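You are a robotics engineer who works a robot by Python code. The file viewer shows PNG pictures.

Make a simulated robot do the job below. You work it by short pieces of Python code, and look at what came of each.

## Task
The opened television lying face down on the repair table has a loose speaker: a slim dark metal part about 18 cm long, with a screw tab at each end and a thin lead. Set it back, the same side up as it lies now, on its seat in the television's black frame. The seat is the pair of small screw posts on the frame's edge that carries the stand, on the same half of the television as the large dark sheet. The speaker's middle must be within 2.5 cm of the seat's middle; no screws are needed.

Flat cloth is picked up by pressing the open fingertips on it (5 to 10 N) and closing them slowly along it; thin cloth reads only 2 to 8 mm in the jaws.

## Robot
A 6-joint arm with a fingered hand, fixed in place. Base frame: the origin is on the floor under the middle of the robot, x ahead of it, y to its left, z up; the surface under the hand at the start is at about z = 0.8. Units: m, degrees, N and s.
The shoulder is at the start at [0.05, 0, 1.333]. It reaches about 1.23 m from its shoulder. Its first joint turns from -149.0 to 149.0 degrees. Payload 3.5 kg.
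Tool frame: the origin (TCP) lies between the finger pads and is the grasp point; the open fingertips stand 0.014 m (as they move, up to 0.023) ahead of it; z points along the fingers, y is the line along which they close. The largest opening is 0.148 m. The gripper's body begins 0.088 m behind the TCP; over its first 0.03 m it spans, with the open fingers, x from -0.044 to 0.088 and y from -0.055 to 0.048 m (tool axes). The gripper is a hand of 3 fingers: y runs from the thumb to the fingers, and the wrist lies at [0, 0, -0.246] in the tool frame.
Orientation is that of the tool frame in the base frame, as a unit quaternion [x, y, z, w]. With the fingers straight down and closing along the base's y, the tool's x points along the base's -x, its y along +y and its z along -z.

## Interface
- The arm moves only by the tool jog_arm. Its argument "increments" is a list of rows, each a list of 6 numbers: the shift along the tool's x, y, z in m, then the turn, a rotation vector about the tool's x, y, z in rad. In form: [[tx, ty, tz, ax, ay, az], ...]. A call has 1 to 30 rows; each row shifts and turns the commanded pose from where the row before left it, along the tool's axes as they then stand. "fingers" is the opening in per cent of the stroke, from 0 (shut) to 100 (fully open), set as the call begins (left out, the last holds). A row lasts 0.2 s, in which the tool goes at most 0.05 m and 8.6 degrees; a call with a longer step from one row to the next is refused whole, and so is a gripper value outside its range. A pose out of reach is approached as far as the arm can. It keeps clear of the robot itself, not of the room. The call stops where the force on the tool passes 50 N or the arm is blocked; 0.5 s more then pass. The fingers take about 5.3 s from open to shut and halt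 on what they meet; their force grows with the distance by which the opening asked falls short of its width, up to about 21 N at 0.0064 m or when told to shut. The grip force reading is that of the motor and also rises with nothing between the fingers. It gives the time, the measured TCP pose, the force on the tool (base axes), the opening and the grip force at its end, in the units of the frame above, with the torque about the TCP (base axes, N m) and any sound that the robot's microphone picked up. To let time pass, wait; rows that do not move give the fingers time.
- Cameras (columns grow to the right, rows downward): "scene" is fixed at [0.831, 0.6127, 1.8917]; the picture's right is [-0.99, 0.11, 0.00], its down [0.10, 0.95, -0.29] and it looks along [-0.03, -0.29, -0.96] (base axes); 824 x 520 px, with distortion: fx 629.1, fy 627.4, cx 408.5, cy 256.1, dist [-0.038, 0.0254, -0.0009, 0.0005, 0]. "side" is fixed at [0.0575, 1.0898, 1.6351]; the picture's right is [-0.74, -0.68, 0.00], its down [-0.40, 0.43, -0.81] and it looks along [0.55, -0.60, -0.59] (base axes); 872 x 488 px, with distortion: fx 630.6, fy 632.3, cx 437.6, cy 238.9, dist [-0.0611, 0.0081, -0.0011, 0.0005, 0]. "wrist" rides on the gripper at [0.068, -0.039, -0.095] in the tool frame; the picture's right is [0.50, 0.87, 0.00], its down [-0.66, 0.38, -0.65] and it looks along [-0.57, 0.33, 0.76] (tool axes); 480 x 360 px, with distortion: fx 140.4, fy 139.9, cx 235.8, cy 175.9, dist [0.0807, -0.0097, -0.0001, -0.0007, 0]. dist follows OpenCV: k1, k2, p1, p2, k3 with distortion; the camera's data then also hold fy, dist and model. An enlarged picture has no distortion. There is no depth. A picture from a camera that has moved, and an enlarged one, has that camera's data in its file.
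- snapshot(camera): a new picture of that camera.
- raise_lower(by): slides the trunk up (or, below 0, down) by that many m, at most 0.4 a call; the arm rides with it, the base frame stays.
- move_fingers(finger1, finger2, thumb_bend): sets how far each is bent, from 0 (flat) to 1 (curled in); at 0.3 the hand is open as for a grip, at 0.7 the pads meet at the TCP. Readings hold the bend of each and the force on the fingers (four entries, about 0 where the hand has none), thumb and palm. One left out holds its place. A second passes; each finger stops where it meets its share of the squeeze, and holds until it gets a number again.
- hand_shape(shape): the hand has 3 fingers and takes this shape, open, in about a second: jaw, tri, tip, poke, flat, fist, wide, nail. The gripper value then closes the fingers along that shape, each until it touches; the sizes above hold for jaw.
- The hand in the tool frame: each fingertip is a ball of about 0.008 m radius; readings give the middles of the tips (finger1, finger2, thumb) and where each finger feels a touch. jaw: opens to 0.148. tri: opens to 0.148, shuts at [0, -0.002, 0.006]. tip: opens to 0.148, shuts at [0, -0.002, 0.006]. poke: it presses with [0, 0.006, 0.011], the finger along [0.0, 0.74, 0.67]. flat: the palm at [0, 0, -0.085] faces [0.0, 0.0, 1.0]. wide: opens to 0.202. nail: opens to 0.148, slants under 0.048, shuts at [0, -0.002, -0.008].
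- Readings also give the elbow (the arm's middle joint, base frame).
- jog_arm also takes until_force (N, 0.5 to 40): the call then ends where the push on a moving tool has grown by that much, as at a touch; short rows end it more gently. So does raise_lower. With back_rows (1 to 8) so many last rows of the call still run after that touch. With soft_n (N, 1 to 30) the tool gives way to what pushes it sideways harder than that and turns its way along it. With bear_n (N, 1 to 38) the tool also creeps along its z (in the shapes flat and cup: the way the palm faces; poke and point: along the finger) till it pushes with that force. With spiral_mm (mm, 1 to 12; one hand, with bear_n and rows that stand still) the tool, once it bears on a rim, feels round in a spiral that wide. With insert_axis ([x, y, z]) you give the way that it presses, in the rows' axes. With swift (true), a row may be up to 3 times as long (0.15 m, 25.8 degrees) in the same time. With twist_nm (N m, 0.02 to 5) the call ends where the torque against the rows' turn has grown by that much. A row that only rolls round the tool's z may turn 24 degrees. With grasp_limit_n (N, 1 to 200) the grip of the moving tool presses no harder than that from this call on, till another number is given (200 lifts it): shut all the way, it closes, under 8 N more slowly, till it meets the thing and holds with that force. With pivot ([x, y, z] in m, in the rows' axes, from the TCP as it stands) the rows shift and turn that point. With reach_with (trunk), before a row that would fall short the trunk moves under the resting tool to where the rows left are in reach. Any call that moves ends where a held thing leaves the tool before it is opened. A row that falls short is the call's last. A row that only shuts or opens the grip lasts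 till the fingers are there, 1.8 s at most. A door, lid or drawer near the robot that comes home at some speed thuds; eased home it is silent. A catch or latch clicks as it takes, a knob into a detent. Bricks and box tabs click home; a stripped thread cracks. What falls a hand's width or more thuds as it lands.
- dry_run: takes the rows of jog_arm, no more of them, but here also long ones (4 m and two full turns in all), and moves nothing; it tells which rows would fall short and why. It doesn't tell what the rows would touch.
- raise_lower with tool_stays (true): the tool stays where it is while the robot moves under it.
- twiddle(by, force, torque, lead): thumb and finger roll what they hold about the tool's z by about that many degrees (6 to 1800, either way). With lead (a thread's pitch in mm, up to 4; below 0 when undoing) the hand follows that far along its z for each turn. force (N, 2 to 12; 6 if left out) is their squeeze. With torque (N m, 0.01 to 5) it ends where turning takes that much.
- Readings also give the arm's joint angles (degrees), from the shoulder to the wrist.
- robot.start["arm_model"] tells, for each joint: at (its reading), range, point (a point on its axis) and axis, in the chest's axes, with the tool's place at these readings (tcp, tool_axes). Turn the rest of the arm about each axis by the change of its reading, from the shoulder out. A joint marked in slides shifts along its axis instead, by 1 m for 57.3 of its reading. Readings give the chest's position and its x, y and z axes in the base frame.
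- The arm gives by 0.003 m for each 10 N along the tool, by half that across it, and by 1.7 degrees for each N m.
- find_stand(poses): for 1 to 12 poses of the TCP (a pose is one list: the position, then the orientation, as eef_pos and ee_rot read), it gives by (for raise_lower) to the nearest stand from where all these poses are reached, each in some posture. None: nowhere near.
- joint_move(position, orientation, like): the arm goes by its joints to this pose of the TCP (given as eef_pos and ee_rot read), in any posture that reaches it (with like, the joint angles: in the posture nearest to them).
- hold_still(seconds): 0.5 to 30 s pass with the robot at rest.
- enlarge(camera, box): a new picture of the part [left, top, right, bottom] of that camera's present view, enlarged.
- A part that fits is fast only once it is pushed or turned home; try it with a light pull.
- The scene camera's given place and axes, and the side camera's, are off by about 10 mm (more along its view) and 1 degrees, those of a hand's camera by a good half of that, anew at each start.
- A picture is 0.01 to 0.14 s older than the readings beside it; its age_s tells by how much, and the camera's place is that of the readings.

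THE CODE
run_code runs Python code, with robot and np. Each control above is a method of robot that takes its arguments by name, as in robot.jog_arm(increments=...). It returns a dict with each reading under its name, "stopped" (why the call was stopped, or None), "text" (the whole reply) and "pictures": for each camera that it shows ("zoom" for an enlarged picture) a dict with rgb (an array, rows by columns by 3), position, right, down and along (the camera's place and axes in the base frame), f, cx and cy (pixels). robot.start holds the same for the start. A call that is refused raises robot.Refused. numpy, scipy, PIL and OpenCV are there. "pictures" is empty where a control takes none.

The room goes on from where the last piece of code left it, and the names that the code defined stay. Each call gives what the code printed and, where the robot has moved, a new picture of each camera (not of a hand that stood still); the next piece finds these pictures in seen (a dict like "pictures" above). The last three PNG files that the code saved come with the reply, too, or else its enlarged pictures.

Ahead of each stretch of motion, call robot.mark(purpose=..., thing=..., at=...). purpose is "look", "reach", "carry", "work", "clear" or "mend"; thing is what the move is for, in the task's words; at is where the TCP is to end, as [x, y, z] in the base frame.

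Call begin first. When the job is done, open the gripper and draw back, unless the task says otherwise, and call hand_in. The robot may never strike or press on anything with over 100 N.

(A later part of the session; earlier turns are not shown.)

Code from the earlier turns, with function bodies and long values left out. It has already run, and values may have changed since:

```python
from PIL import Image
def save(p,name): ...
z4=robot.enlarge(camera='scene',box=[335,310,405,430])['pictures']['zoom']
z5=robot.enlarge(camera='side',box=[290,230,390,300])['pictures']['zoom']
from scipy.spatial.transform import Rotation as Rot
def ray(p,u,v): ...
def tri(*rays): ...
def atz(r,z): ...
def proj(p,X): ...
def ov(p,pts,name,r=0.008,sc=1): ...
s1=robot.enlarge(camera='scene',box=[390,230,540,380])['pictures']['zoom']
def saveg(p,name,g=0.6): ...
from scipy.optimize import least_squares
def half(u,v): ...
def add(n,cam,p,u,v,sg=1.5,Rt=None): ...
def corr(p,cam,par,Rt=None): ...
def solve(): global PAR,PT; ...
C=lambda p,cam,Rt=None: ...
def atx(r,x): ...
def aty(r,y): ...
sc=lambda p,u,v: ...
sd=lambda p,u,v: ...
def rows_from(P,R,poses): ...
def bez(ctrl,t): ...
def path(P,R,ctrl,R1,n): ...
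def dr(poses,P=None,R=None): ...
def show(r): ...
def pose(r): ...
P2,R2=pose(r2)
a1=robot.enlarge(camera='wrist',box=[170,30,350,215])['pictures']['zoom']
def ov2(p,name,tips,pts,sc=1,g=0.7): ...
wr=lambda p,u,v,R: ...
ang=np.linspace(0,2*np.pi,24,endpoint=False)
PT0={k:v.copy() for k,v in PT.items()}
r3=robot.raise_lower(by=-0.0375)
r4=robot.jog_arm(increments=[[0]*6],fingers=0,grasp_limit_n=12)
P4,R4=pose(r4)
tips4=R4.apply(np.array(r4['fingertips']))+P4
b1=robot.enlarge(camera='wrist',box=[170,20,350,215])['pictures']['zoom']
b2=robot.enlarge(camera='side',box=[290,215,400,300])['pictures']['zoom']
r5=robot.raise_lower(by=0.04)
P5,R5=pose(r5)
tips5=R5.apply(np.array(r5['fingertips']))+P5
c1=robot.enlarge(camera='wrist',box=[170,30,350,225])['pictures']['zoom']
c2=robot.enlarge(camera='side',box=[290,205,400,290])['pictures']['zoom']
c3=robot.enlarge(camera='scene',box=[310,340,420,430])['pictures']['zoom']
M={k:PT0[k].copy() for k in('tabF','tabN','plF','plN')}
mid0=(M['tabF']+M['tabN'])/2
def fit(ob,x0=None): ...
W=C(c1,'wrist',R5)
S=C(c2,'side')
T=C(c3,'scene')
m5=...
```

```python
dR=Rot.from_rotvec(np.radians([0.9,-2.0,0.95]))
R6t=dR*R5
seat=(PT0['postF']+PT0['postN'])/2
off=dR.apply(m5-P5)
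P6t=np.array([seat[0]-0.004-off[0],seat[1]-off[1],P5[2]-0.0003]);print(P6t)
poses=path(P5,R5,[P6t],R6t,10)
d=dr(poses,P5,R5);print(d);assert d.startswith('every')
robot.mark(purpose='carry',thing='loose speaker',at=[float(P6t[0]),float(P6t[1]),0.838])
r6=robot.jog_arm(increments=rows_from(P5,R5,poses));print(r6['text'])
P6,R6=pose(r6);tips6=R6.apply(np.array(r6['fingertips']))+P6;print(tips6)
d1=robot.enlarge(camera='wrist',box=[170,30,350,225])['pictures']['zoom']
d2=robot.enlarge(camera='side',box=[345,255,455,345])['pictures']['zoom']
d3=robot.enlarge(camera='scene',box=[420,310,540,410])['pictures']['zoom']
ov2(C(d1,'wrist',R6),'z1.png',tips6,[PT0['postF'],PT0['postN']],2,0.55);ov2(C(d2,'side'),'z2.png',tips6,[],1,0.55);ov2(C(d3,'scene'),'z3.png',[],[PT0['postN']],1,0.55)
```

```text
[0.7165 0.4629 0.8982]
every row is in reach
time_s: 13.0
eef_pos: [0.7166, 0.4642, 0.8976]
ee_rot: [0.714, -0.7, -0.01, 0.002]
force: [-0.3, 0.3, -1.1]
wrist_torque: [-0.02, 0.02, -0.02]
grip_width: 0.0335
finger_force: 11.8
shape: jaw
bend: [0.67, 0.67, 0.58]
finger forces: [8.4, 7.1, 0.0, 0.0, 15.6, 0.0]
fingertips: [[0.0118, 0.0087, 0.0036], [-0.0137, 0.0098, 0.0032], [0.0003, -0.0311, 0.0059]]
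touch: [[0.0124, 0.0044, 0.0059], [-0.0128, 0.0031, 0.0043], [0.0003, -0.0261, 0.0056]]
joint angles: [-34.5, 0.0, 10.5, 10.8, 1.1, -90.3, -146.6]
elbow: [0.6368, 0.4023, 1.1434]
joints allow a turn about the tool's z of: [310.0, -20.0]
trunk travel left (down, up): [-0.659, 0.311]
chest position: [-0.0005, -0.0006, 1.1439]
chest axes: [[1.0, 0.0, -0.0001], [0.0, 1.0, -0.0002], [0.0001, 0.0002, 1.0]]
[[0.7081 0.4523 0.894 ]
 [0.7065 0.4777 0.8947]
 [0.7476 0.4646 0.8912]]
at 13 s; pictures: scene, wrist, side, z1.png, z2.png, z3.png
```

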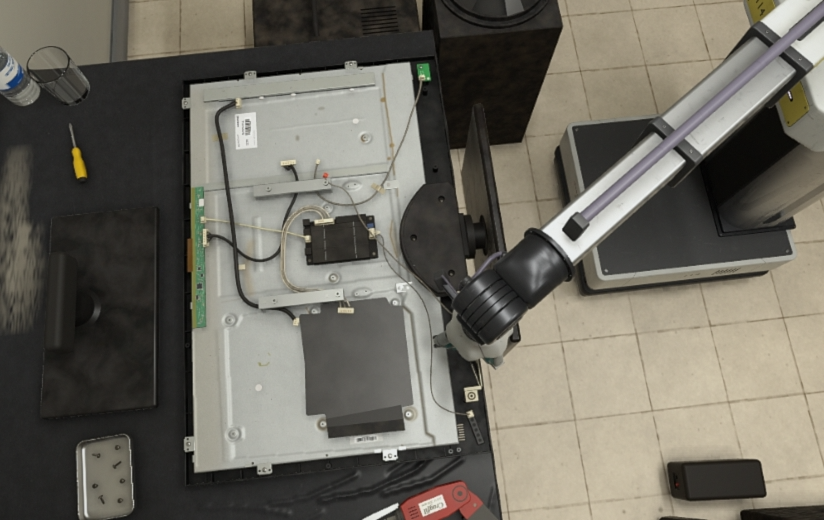

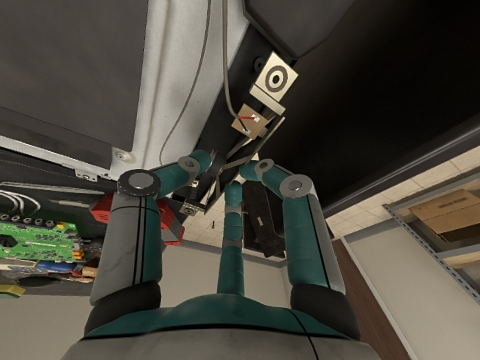

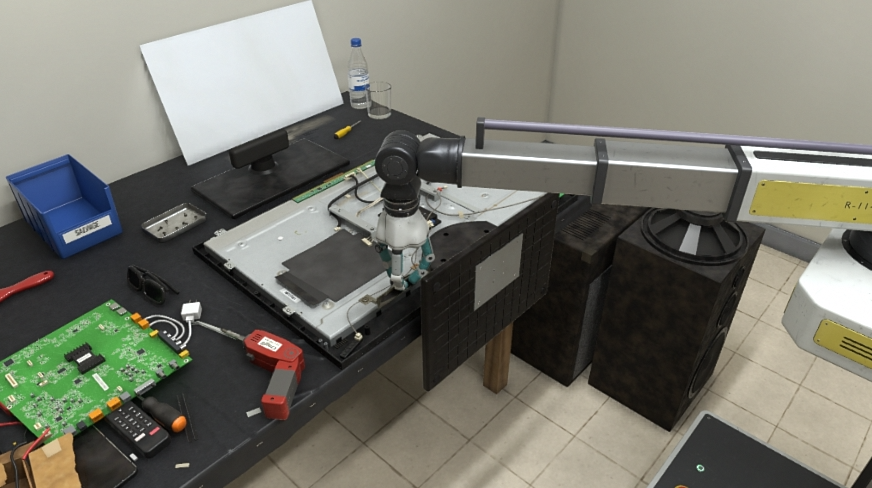

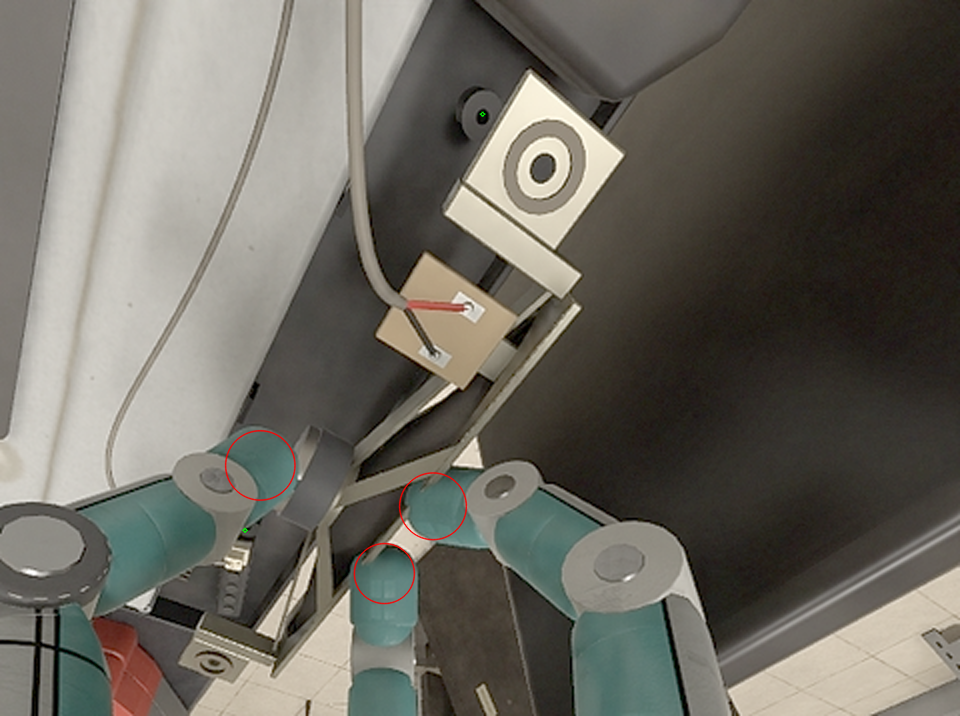

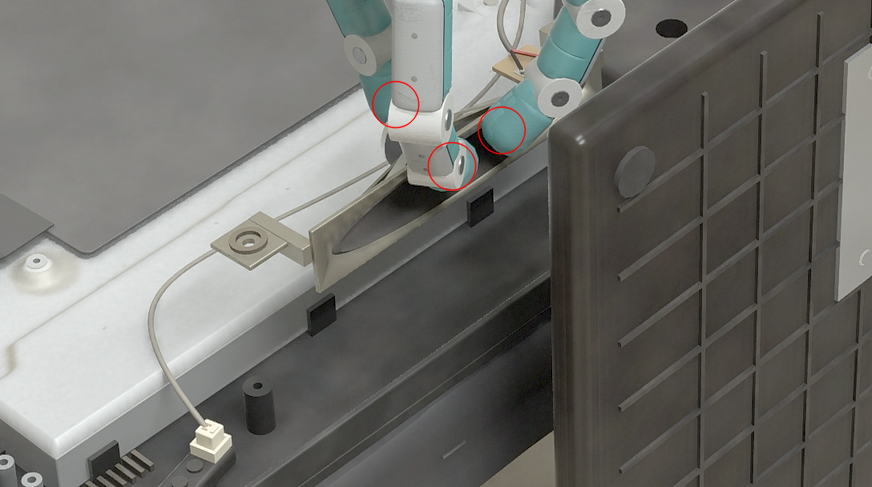

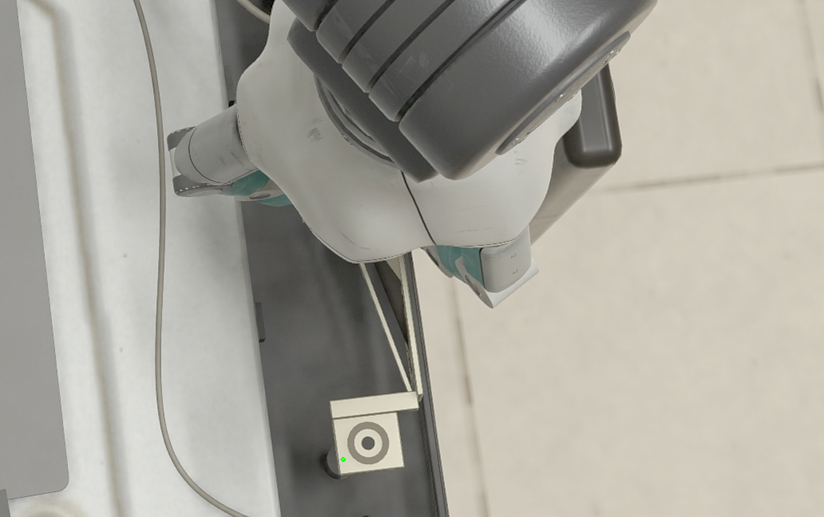

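```python
W=C(d1,'wrist',R6);S=C(d2,'side');T=C(d3,'scene')
m6,Q6=fit([('tabF',W,half(543,166),1),('tabN',W,half(212,661),1),('plF',W,half(578,309),1.5),('plN',W,half(273,675),1.5),
 ('tabN',S,(248,241),1.5),('plN',S,(310,231),2),('pbN',S,(320,291),2),
 ('tabN',T,(368,443),1.5),('plN',T,(418,396),3)],P6)
print('posts',PT0['postF'],PT0['postN'])
print('tabN fixed cams',tri(ray(S,248,241),ray(T,368,443)))
print('bump',[atz(ray(T,582,100),z) for z in(0.99,1.0,1.01)])
print('foot inner',atz(ray(T,564,150),0.93),atz(ray(T,621,150),0.93))
print('chassis edge',atz(ray(T,258,340),0.828),atz(ray(T,219,50),0.828),'rim inner',atz(ray(T,436,500),0.8205),'outer',atz(ray(T,441,500),0.8205))
print('neck',tri(ray(W,*half(620,93)),sc(s1,405,208)),atz(ray(W,*half(480,5)),0.83),atz(ray(W,*half(600,100)),0.83))
```

```text
mid [0.7317 0.4671 0.8935] rot deg [-1.6961  0.6822  0.465 ] res [ 0.4 -0.5 -0.5  1.3  0.1 -0.2 -0.4  1.   0.   1.6  0.5  0.8  0.2 -0.8 -1.   0.6  0.3 -0.7]
  tabF [0.7324 0.3865 0.896 ]
  tabN [0.7311 0.5477 0.8909]
  plF [0.7149 0.3989 0.901 ]
  plN [0.7138 0.5351 0.8976]
  pbN [0.7125 0.5341 0.8729]
  pbF [0.7139 0.3982 0.8758]
posts [0.7332 0.3863 0.8265] [0.7329 0.5478 0.8263]
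tabN fixed cams (array([0.7308, 0.5477, 0.8921]), [np.float64(0.000189823451378884), np.float64(0.0001898234513787688)])
bump [array([0.6673, 0.4656, 0.99  ]), array([0.6691, 0.4672, 1.    ]), array([0.6709, 0.4688, 1.01  ])]
foot inner [0.6641 0.4707 0.93  ] [0.6471 0.4726 0.93  ]
chassis edge [0.7555 0.5071 0.828 ] [0.7563 0.4104 0.828 ] rim inner [0.704  0.5636 0.8205] outer [0.7024 0.5638 0.8205]
neck (array([0.7178, 0.37  , 0.8603]), [np.float64(6.576144233290543e-05), np.float64(6.57614423329611e-05)]) [0.7458 0.3715 0.83  ] [0.7114 0.3696 0.83  ]
at 13 s; pictures: none, as the robot has not moved
```

```python
M['tb'],e=tri(sd(z5,510,157),sc(z4,364,142),wr(a1,376,284,R2));print(M['tb'],e)
M['tc1'],e=tri(sd(z5,153,357),sc(z4,391,486));print(M['tc1'],e)
M['tc2'],e=tri(sd(z5,196,386),sc(z4,441,481));print(M['tc2'],e)
m6,Q6=fit([('tb',S,(492,68),2),('tc1',S,(210,245),2),('tc2',S,(251,268),2),('tc1',T,(339,475),2),('tc2',T,(403,466),2),
 ('tabN',S,(248,241),1.5),('plN',S,(310,231),2),('pbN',S,(320,291),2),
 ('tabN',T,(368,443),1.5),('plN',T,(418,396),3),('tabF',W,half(543,166),5),('tb',W,half(375,335),5)],P6)
```

```text
[0.9025 0.4383 0.8485] [np.float64(0.00014040069382892118), np.float64(0.0003070452772498846), np.float64(0.0001990649954155984)]
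[0.9031 0.5691 0.8509] [np.float64(0.00012962356917176247), np.float64(0.000129623569171763)]
[0.8841 0.5691 0.851 ] [np.float64(0.00014659600719261757), np.float64(0.0001465960071928147)]
mid [0.731  0.4671 0.8915] rot deg [0.0501 2.6881 0.0915] res [-0.1 -0.   0.4 -0.7 -0.7 -0.3  0.5 -0.2 -0.4  0.6  0.1  1.1  0.5 -0.   0.2 -0.5 -0.5  0.6  0.5 -0.9  0.1 -0.1  0.1 -0.2]
  tabF [0.7311 0.3865 0.8916]
  tabN [0.7309 0.5478 0.8915]
  plF [0.7139 0.3988 0.8975]
  plN [0.7137 0.535  0.8984]
  pbN [0.7116 0.5348 0.8737]
  pbF [0.712  0.3989 0.8725]
  tb [0.7397 0.4251 0.8882]
  tc1 [0.7403 0.5559 0.8907]
  tc2 [0.7213 0.5558 0.8917]
at 13 s; pictures: none, as the robot has not moved
```

```python
robot.mark(purpose='carry',thing='loose speaker',at=[0.7166,0.4638,0.838])
r7=robot.raise_lower(by=-0.051);show(r7)
if r7['stopped'] is None and np.linalg.norm(r7['force'])<3.5:
    r8=robot.raise_lower(by=-0.012,until_force=3);print(r8['text'])
else: r8=r7
P8,R8=pose(r8);tips8=R8.apply(np.array(r8['fingertips']))+P8;print(tips8)
e1=robot.enlarge(camera='wrist',box=[170,30,350,225])['pictures']['zoom']
e2=robot.enlarge(camera='side',box=[345,280,435,350])['pictures']['zoom']
e3=robot.enlarge(camera='scene',box=[420,320,540,410])['pictures']['zoom']
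ov2(C(e1,'wrist',R8),'z1.png',[],[PT0['postF'],PT0['postN']],2,0.55);ov2(C(e2,'side'),'z2.png',[],[],1,0.55);ov2(C(e3,'scene'),'z3.png',[],[PT0['postN']],1,0.55)
```

```text
None
  time_s 14.6
  eef_pos [0.7157, 0.464, 0.8471]
  ee_rot [0.714, -0.7, -0.01, 0.002]
  force [0.5, 0.6, -0.1]
  wrist_torque [-0.05, 0.02, 0.0]
  grip_width 0.0335
  finger_force 12.4
  bend [0.67, 0.67, 0.58]
  finger forces [8.5, 7.2, 0.1, 0.0, 15.7, 0.0]
  fingertips [[0.0118, 0.0087, 0.0036], [-0.0137, 0.0098, 0.0032], [0.0003, -0.0311, 0.0059]]
  joint angles [-34.5, 0.0, 10.5, 10.8, 1.1, -90.3, -146.6]
  chest position [0.0003, 0.0003, 1.0933]
time_s: 15.9
eef_pos: [0.7158, 0.4623, 0.8356]
ee_rot: [0.714, -0.7, -0.01, 0.002]
force: [-1.3, 0.9, -1.7]
wrist_torque: [-0.01, 0.01, 0.06]
grip_width: 0.0335
finger_force: 12.2
shape: jaw
bend: [0.67, 0.67, 0.58]
finger forces: [8.9, 7.2, 0.0, 0.1, 16.8, 0.0]
fingertips: [[0.0118, 0.0087, 0.0036], [-0.0137, 0.0098, 0.0032], [0.0003, -0.0311, 0.0059]]
touch: [[0.0122, 0.0041, 0.0053], [-0.0136, 0.0033, 0.0042], [0.0001, -0.0257, 0.0057]]
joint angles: [-34.4, 0.0, 10.5, 10.8, 1.1, -90.3, -146.6]
elbow: [0.6385, 0.4027, 1.0818]
trunk travel left (down, up): [-0.596, 0.374]
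chest position: [0.0013, 0.0009, 1.0811]
chest axes: [[1.0, 0.0001, 0.0], [-0.0001, 1.0, -0.0002], [0.0, 0.0002, 1.0]]
[[0.7073 0.4504 0.832 ]
 [0.7057 0.4758 0.8327]
 [0.7468 0.4627 0.8292]]
at 16 s; pictures: scene, wrist, side, z1.png, z2.png, z3.png
```

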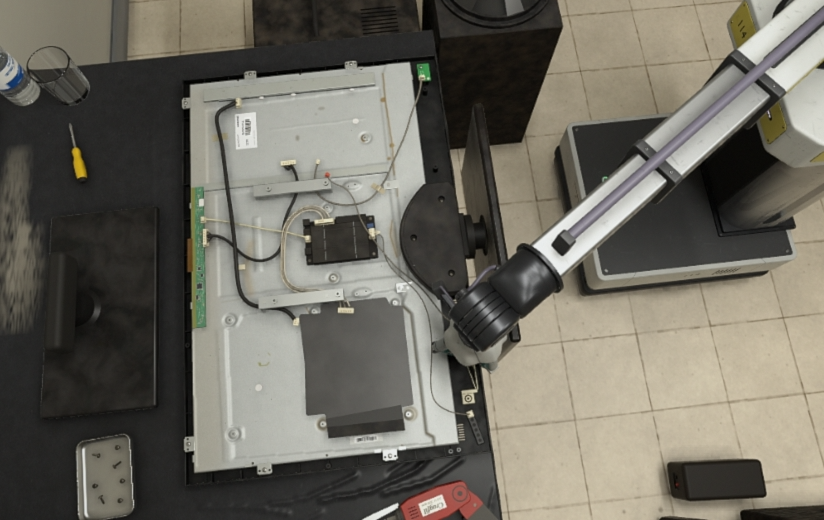

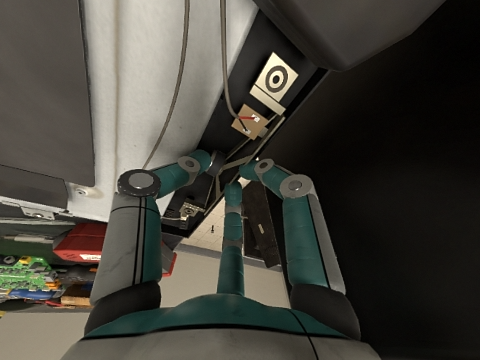

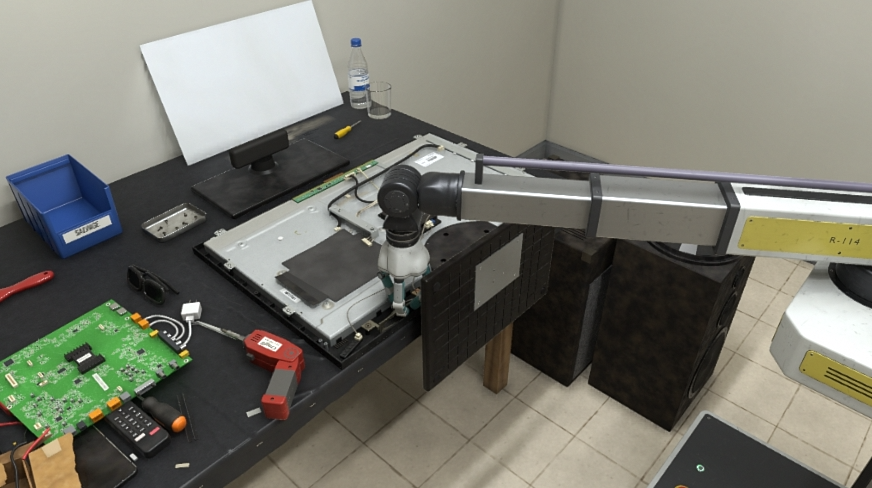

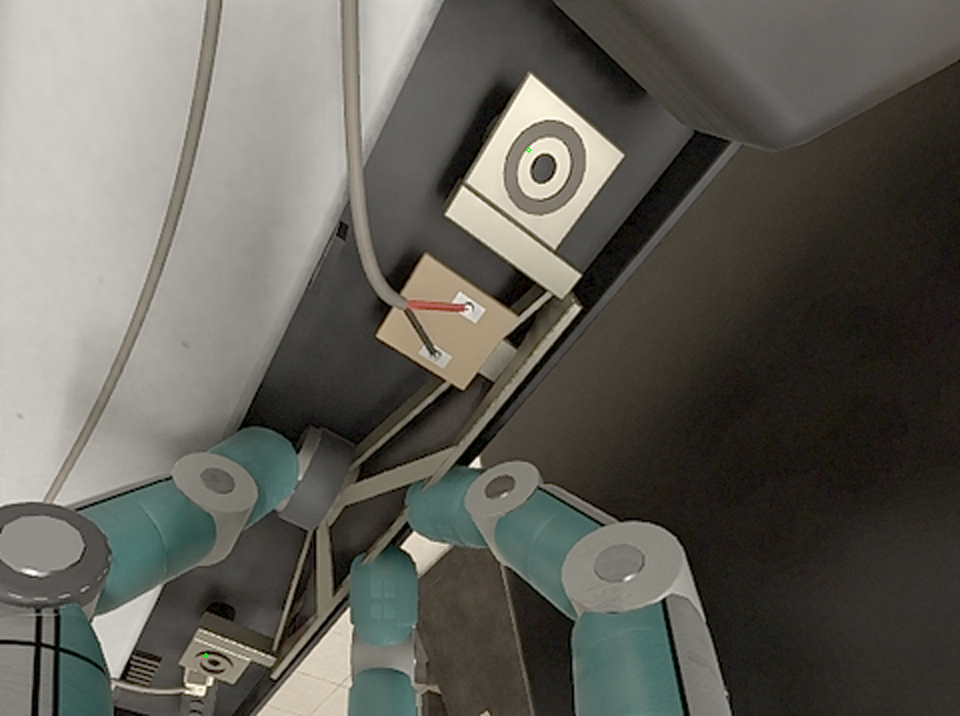

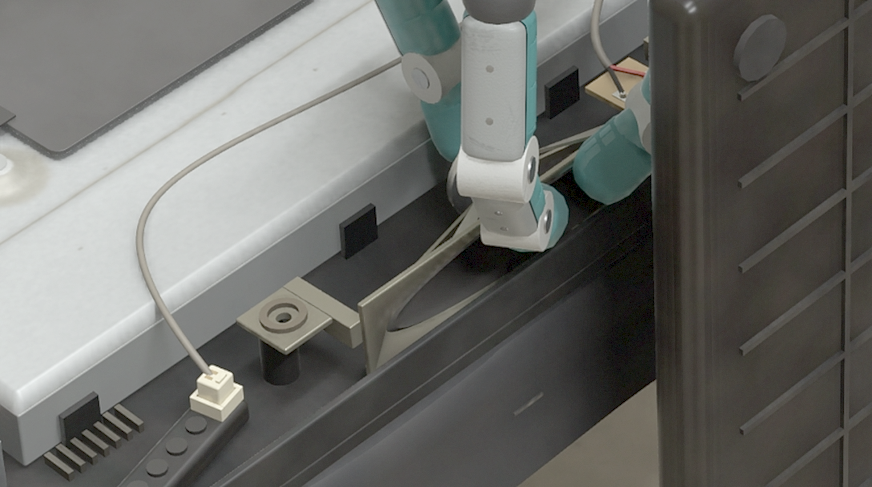

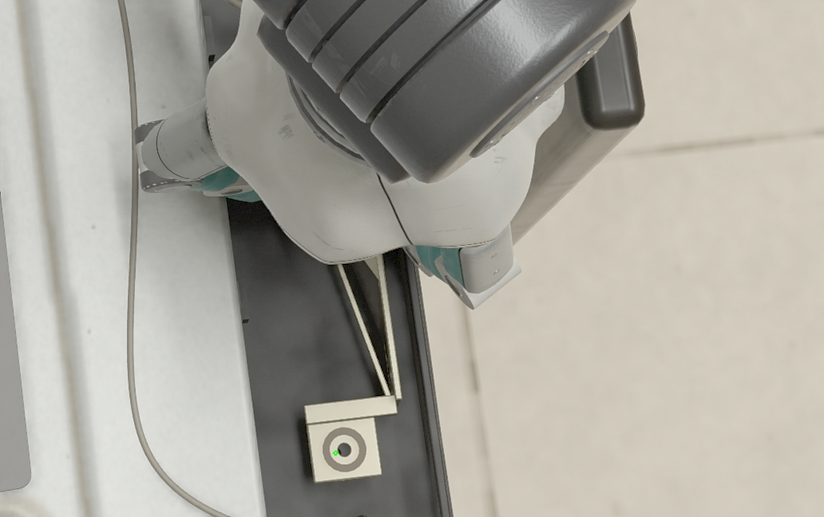

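```python
W=C(e1,'wrist',R8);S=C(e2,'side');T=C(e3,'scene')
m8,Q8=fit([('tb',S,(584,88),2),('tc1',S,(236,319),2),('tc2',S,(285,349),2),('tc1',T,(314,483),2),('tc2',T,(381,474),2),
 ('tabN',S,(283,315),1.5),('plN',S,(360,303),2),
 ('tabN',T,(344.5,449.5),1.5),('tabF',W,half(544,167),5),('tb',W,half(376,336),5)],P8)
e4=robot.enlarge(camera='side',box=[352,312,388,338])['pictures']['zoom']
pn=PT0['postN'];ring=[pn+[0.0056*np.cos(a),0.0056*np.sin(a),0] for a in ang]
ov2(C(e4,'side'),'z1.png',[],ring,1,0.5)
```

```text
mid [0.7306 0.4669 0.8293] rot deg [0.0149 3.0644 0.0953] res [ 0.4 -0.2  0.2 -0.6 -0.2 -0.3  0.7 -0.3 -0.2  0.4 -0.1  0.9  0.3 -0.3 -0.4  0.5 -0.  -0.5 -0.1 -0.5]
  tabF [0.7308 0.3863 0.8294]
  tabN [0.7305 0.5476 0.8292]
  plF [0.7136 0.3986 0.8355]
  plN [0.7134 0.5348 0.8362]
  pbN [0.7111 0.5346 0.8115]
  pbF [0.7115 0.3987 0.8104]
  tb [0.7394 0.4249 0.8259]
  tc1 [0.7399 0.5557 0.8283]
  tc2 [0.7209 0.5556 0.8295]
at 16 s; pictures: z1.png
```

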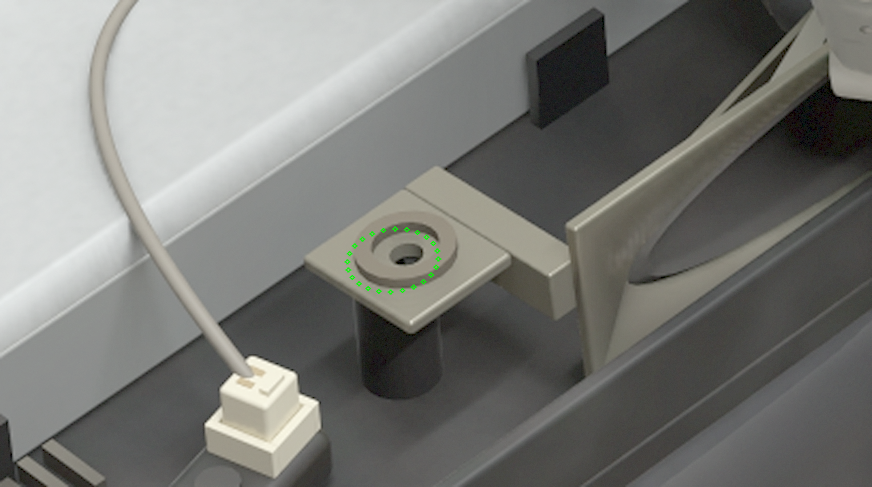

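```python
robot.mark(purpose='clear',thing='loose speaker',at=[0.716,0.463,1.02])
r9=robot.move_fingers(finger1=0.56,finger2=0.56,thumb_bend=0.565);print(r9['text'])
P9,R9=pose(r9);tips9=R9.apply(np.array(r9['fingertips']))+P9;print(tips9)
f1=robot.enlarge(camera='wrist',box=[170,30,350,225])['pictures']['zoom']
f2=robot.enlarge(camera='side',box=[345,280,435,350])['pictures']['zoom']
ov2(C(f1,'wrist',R9),'z1.png',[],[PT0['postF'],PT0['postN']],2,0.55);ov2(C(f2,'side'),'z2.png',[],[],1,0.55)
```

```text
time_s: 17.2
eef_pos: [0.716, 0.4629, 0.8353]
ee_rot: [0.714, -0.7, -0.01, 0.0]
force: [-2.3, 0.3, 2.5]
mean force: [-2.72, 0.15, 0.79]
wrist_torque: [0.01, -0.07, 0.02]
grip_width: 0.04
finger_force: 2.0
shape: fingers
bend: [0.58, 0.58, 0.59]
finger forces: [0.0, 0.1, 0.0, 0.0, 3.5, 0.1]
fingertips: [[0.0262, 0.0177, 0.0038], [-0.0283, 0.0166, 0.0038], [0.0003, -0.0313, 0.0064]]
touch: [-, -, [0.0006, -0.0388, 0.006]]
joint angles: [-34.5, 0.0, 10.5, 10.8, 1.1, -90.3, -146.6]
elbow: [0.6372, 0.405, 1.0799]
trunk travel left (down, up): [-0.596, 0.374]
chest position: [0.001, 0.0007, 1.0813]
chest axes: [[1.0, 0.0, 0.0003], [0.0, 1.0, 0.0], [-0.0003, 0.0, 1.0]]
[[0.6988 0.4364 0.8314]
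 [0.6988 0.4909 0.8321]
 [0.7472 0.4633 0.8285]]
at 17 s; pictures: scene, wrist, side, z1.png, z2.png
```

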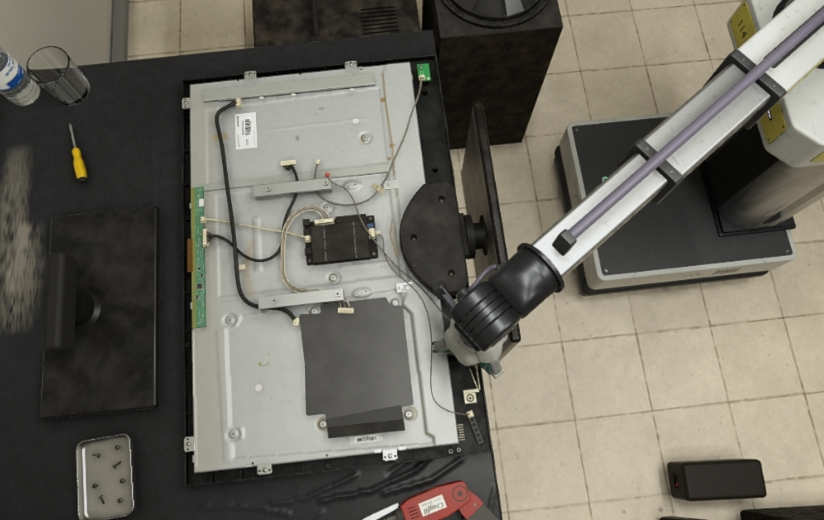

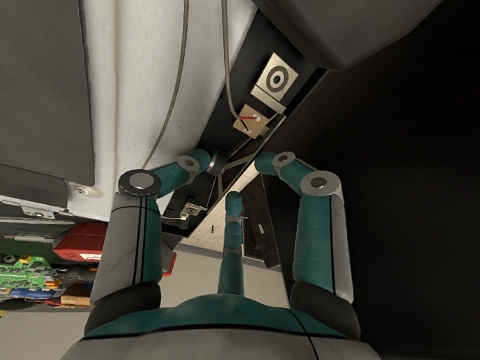

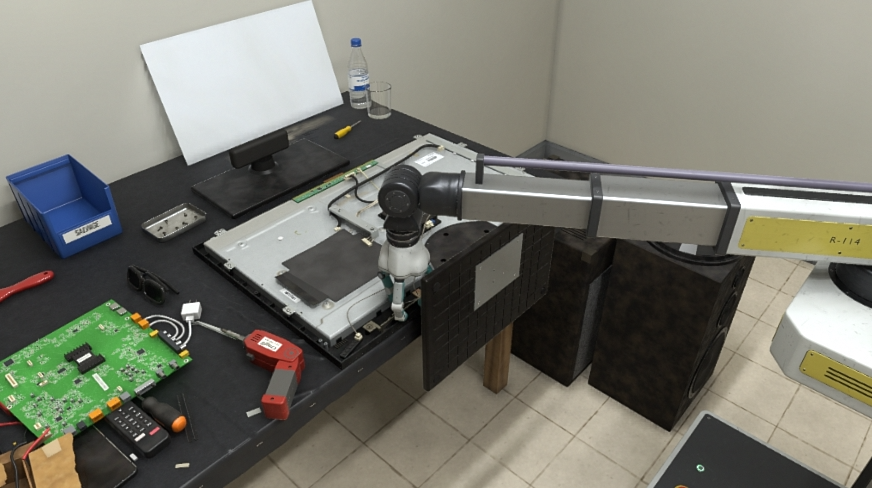

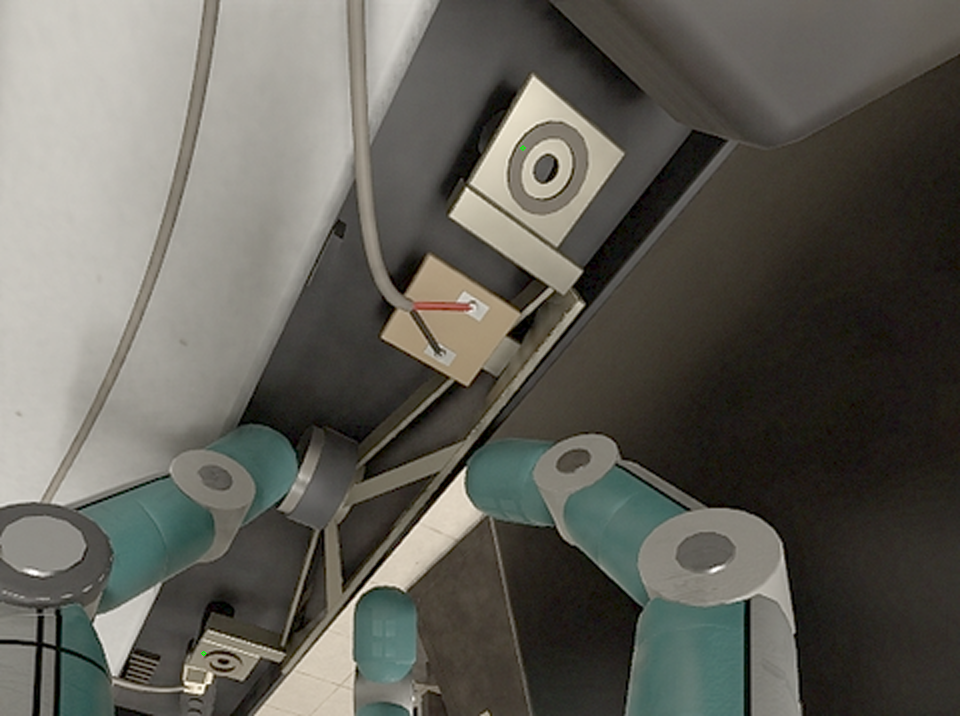

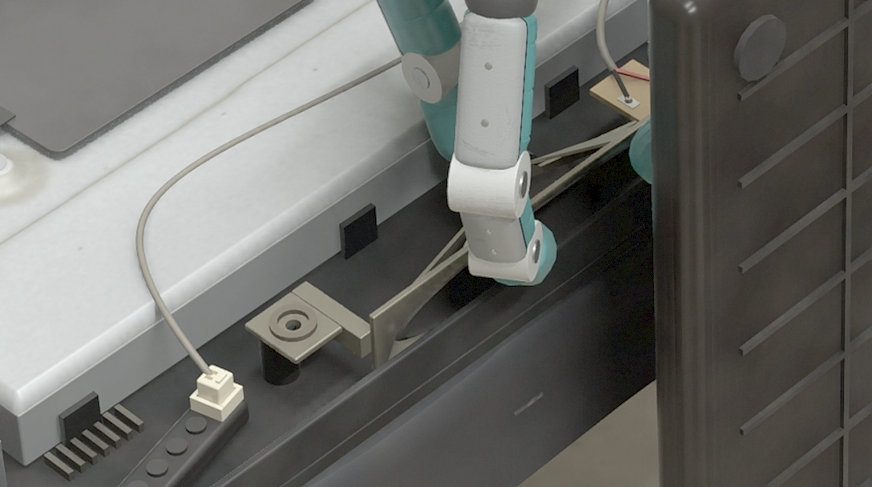

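```python
robot.mark(purpose='clear',thing='loose speaker',at=[0.716,0.463,1.035])
r10=robot.raise_lower(by=0.20);print(r10['text'])
P10,R10=pose(r10)
g1=robot.enlarge(camera='wrist',box=[180,40,320,165])['pictures']['zoom']
g2=robot.enlarge(camera='side',box=[345,280,435,350])['pictures']['zoom']
g3=robot.enlarge(camera='scene',box=[410,290,520,420])['pictures']['zoom']
ov2(C(g1,'wrist',R10),'z1.png',[],[PT0['postF'],PT0['postN']],2,0.55);ov2(C(g2,'side'),'z2.png',[],[],1,0.55);ov2(C(g3,'scene'),'z3.png',[],[PT0['postF'],PT0['postN']],1,0.55)
```

```text
time_s: 19.9
eef_pos: [0.7171, 0.4627, 1.0347]
ee_rot: [0.714, -0.7, -0.01, 0.001]
force: [0.5, -0.1, -0.5]
wrist_torque: [-0.02, -0.03, 0.01]
grip_width: 0.044
finger_force: 0.1
shape: fingers
bend: [0.56, 0.56, 0.56]
finger forces: [0.0, 0.0, 0.0, 0.0, 0.0, 0.0]
fingertips: [[0.0292, 0.017, 0.0052], [-0.0288, 0.0166, 0.0058], [0.0002, -0.0342, 0.0055]]
joint angles: [-34.4, 0.0, 10.5, 10.8, 1.1, -90.3, -146.6]
elbow: [0.6392, 0.4031, 1.2805]
trunk travel left (down, up): [-0.796, 0.174]
chest position: [0.0006, 0.0001, 1.2808]
chest axes: [[1.0, 0.0, -0.0001], [0.0, 1.0, -0.0002], [0.0001, 0.0002, 1.0]]
at 20 s; pictures: scene, wrist, side, z1.png, z2.png, z3.png
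```

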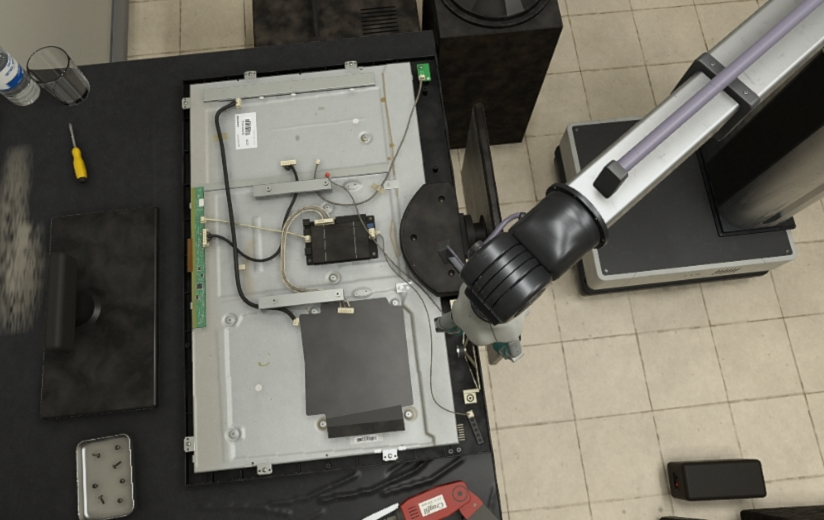

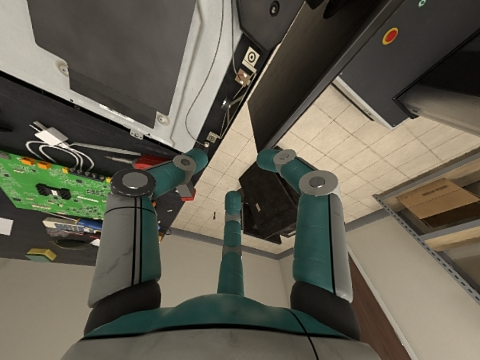

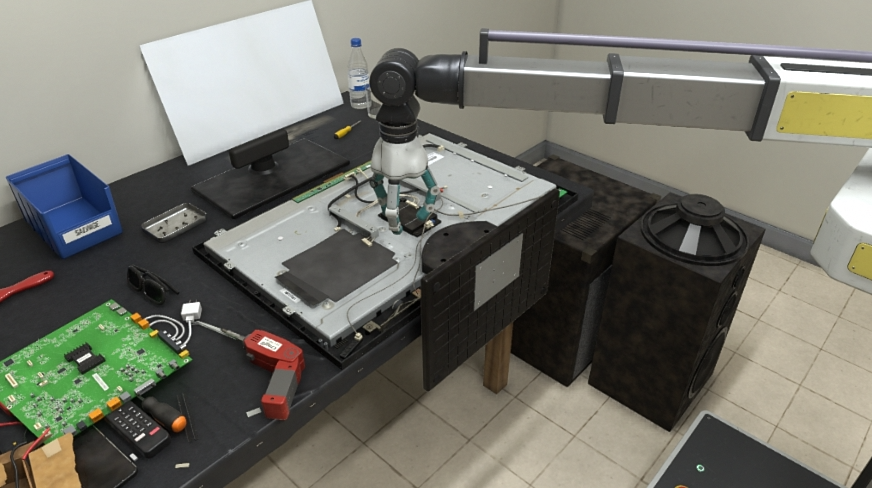

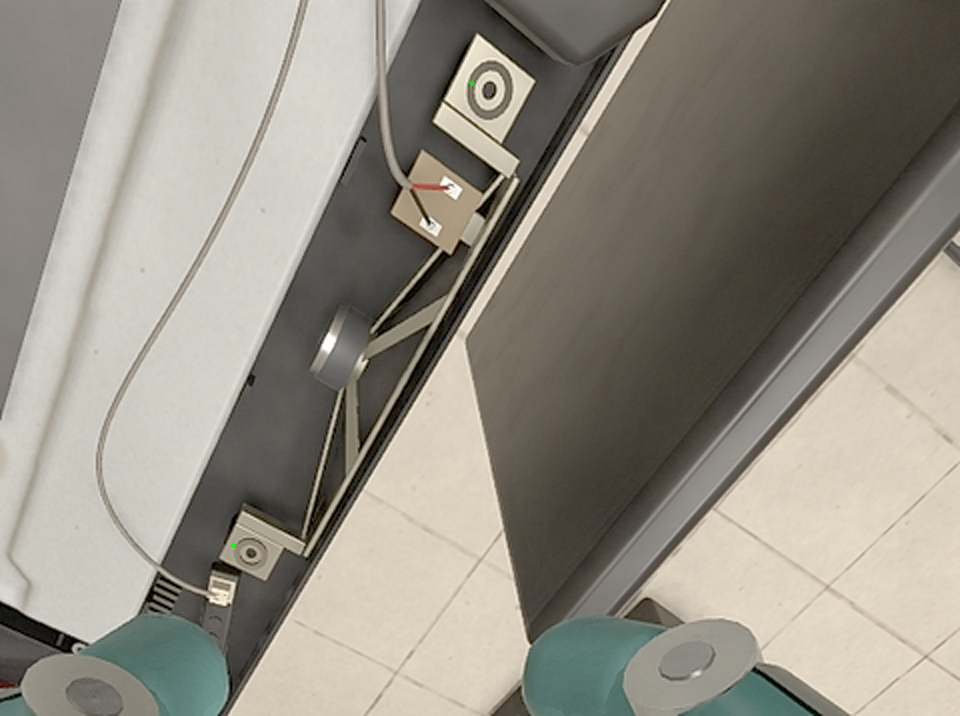

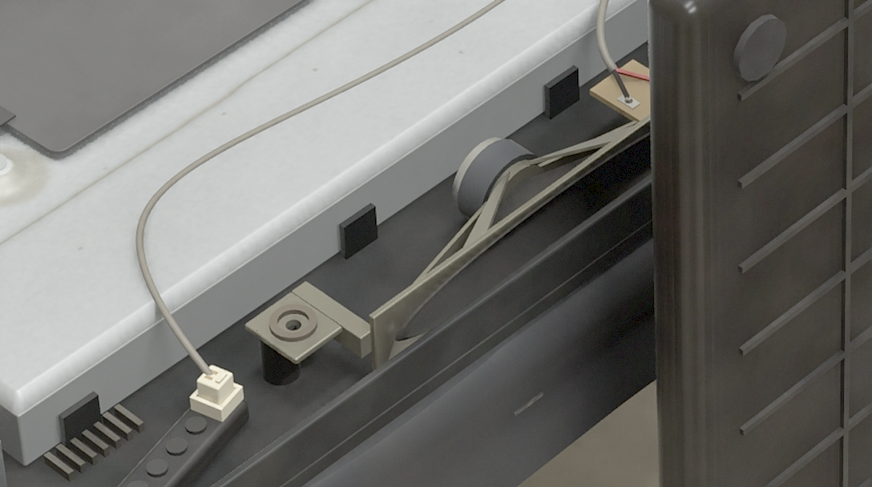

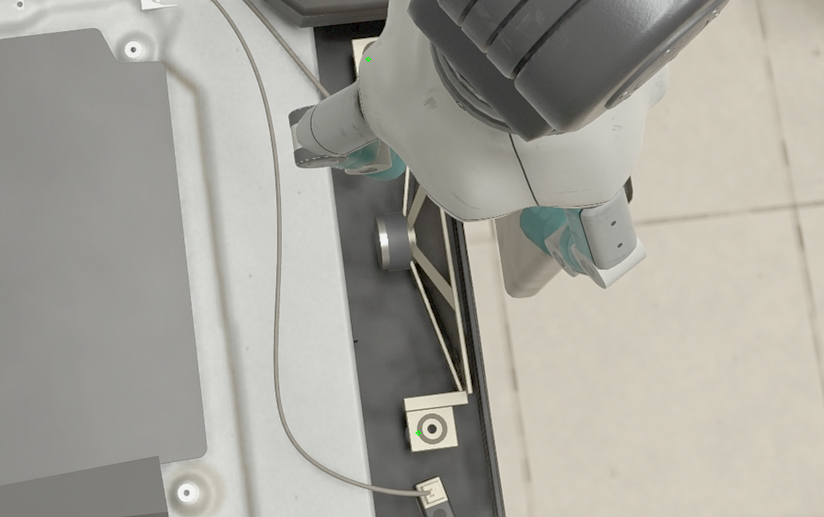

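```python
W=C(g1,'wrist',R10);S=C(g2,'side');T=C(g3,'scene')
mf,Qf=fit([('tb',S,(589,91),2),('tc1',S,(245,326),2),('tc2',S,(295,360),2),('tc1',T,(412,452),2),('tc2',T,(458,446),2),
 ('tabN',S,(292,324),1.5),('plN',S,(371,315),2),('tabN',T,(431.5,428.5),1.5),('tabF',W,half(489,90),1.5),('tabN',W,half(251,552),1.5),('tb',W,half(391,212),1.5)],P8)
cen=Qf.apply(np.array([0.890,0.4804,0.8443])-mid0)+mf
print('tabs mid - seat',mf-seat,'body mid - seat',cen-seat,np.linalg.norm(cen-seat))
for i,cam in enumerate(('scene','side')):
    dif=np.abs(seen[cam]['rgb'].astype(int)-robot.start['pictures'][cam]['rgb'].astype(int)).max(2)
    Image.fromarray(np.clip(dif*3,0,255).astype(np.uint8)).save(f'd{i}.png')
```

```text
mid [0.728  0.4665 0.8283] rot deg [-0.2465 -0.7476  0.5706] res [ 0.9 -0.1  0.5 -0.5  0.1 -0.4 -0.1 -0.2 -0.6  0.1  0.4  0.8  0.5 -0.2 -0.1  0.5 -0.9  0.7 -1.3  0.1 -0.9  0.2]
  tabF [0.7288 0.3859 0.8288]
  tabN [0.7272 0.5472 0.8278]
  plF [0.7112 0.3981 0.8336]
  plN [0.7098 0.5343 0.8337]
  pbN [0.7091 0.5339 0.809 ]
  pbF [0.7108 0.398  0.8085]
  tb [0.7373 0.4245 0.8257]
  tc1 [0.7366 0.5553 0.8275]
  tc2 [0.7176 0.5551 0.8274]
tabs mid - seat [-0.005  -0.0005  0.0019] body mid - seat [-0.0086 -0.0006 -0.0052] 0.010087590008999146
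at 20 s; pictures: d0.png, d1.png
```

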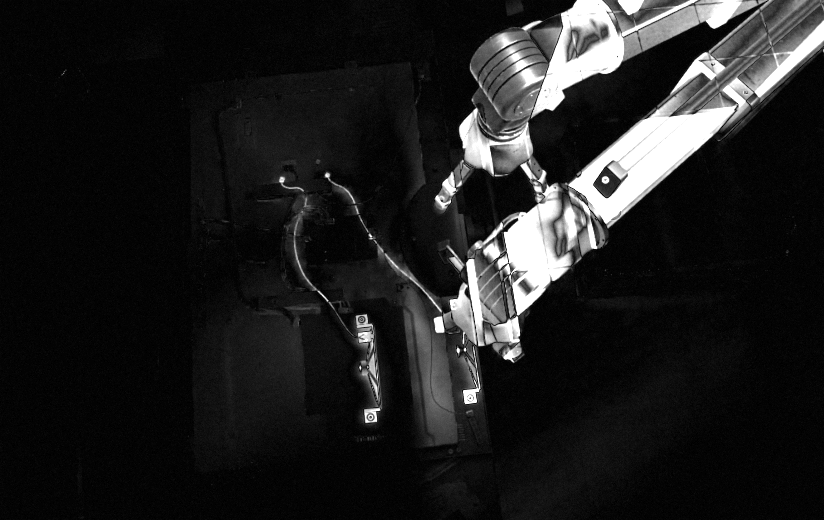

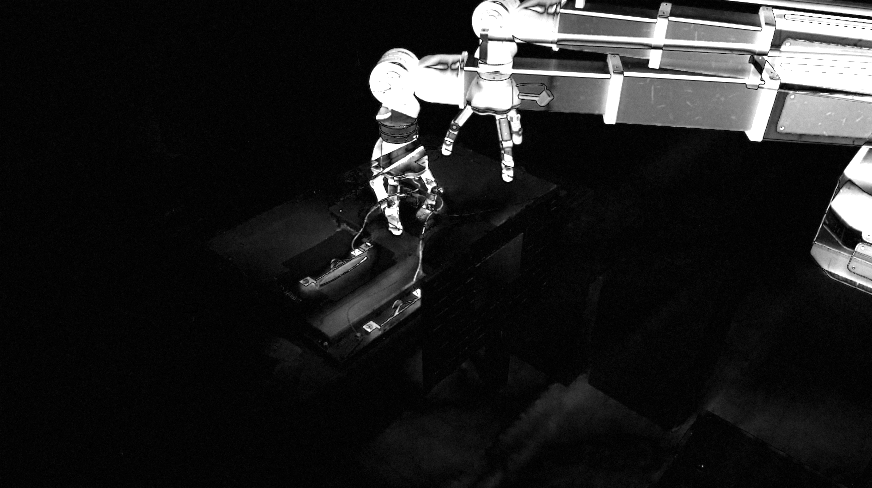

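Request:
hand_in()

```text
Handed in.
```

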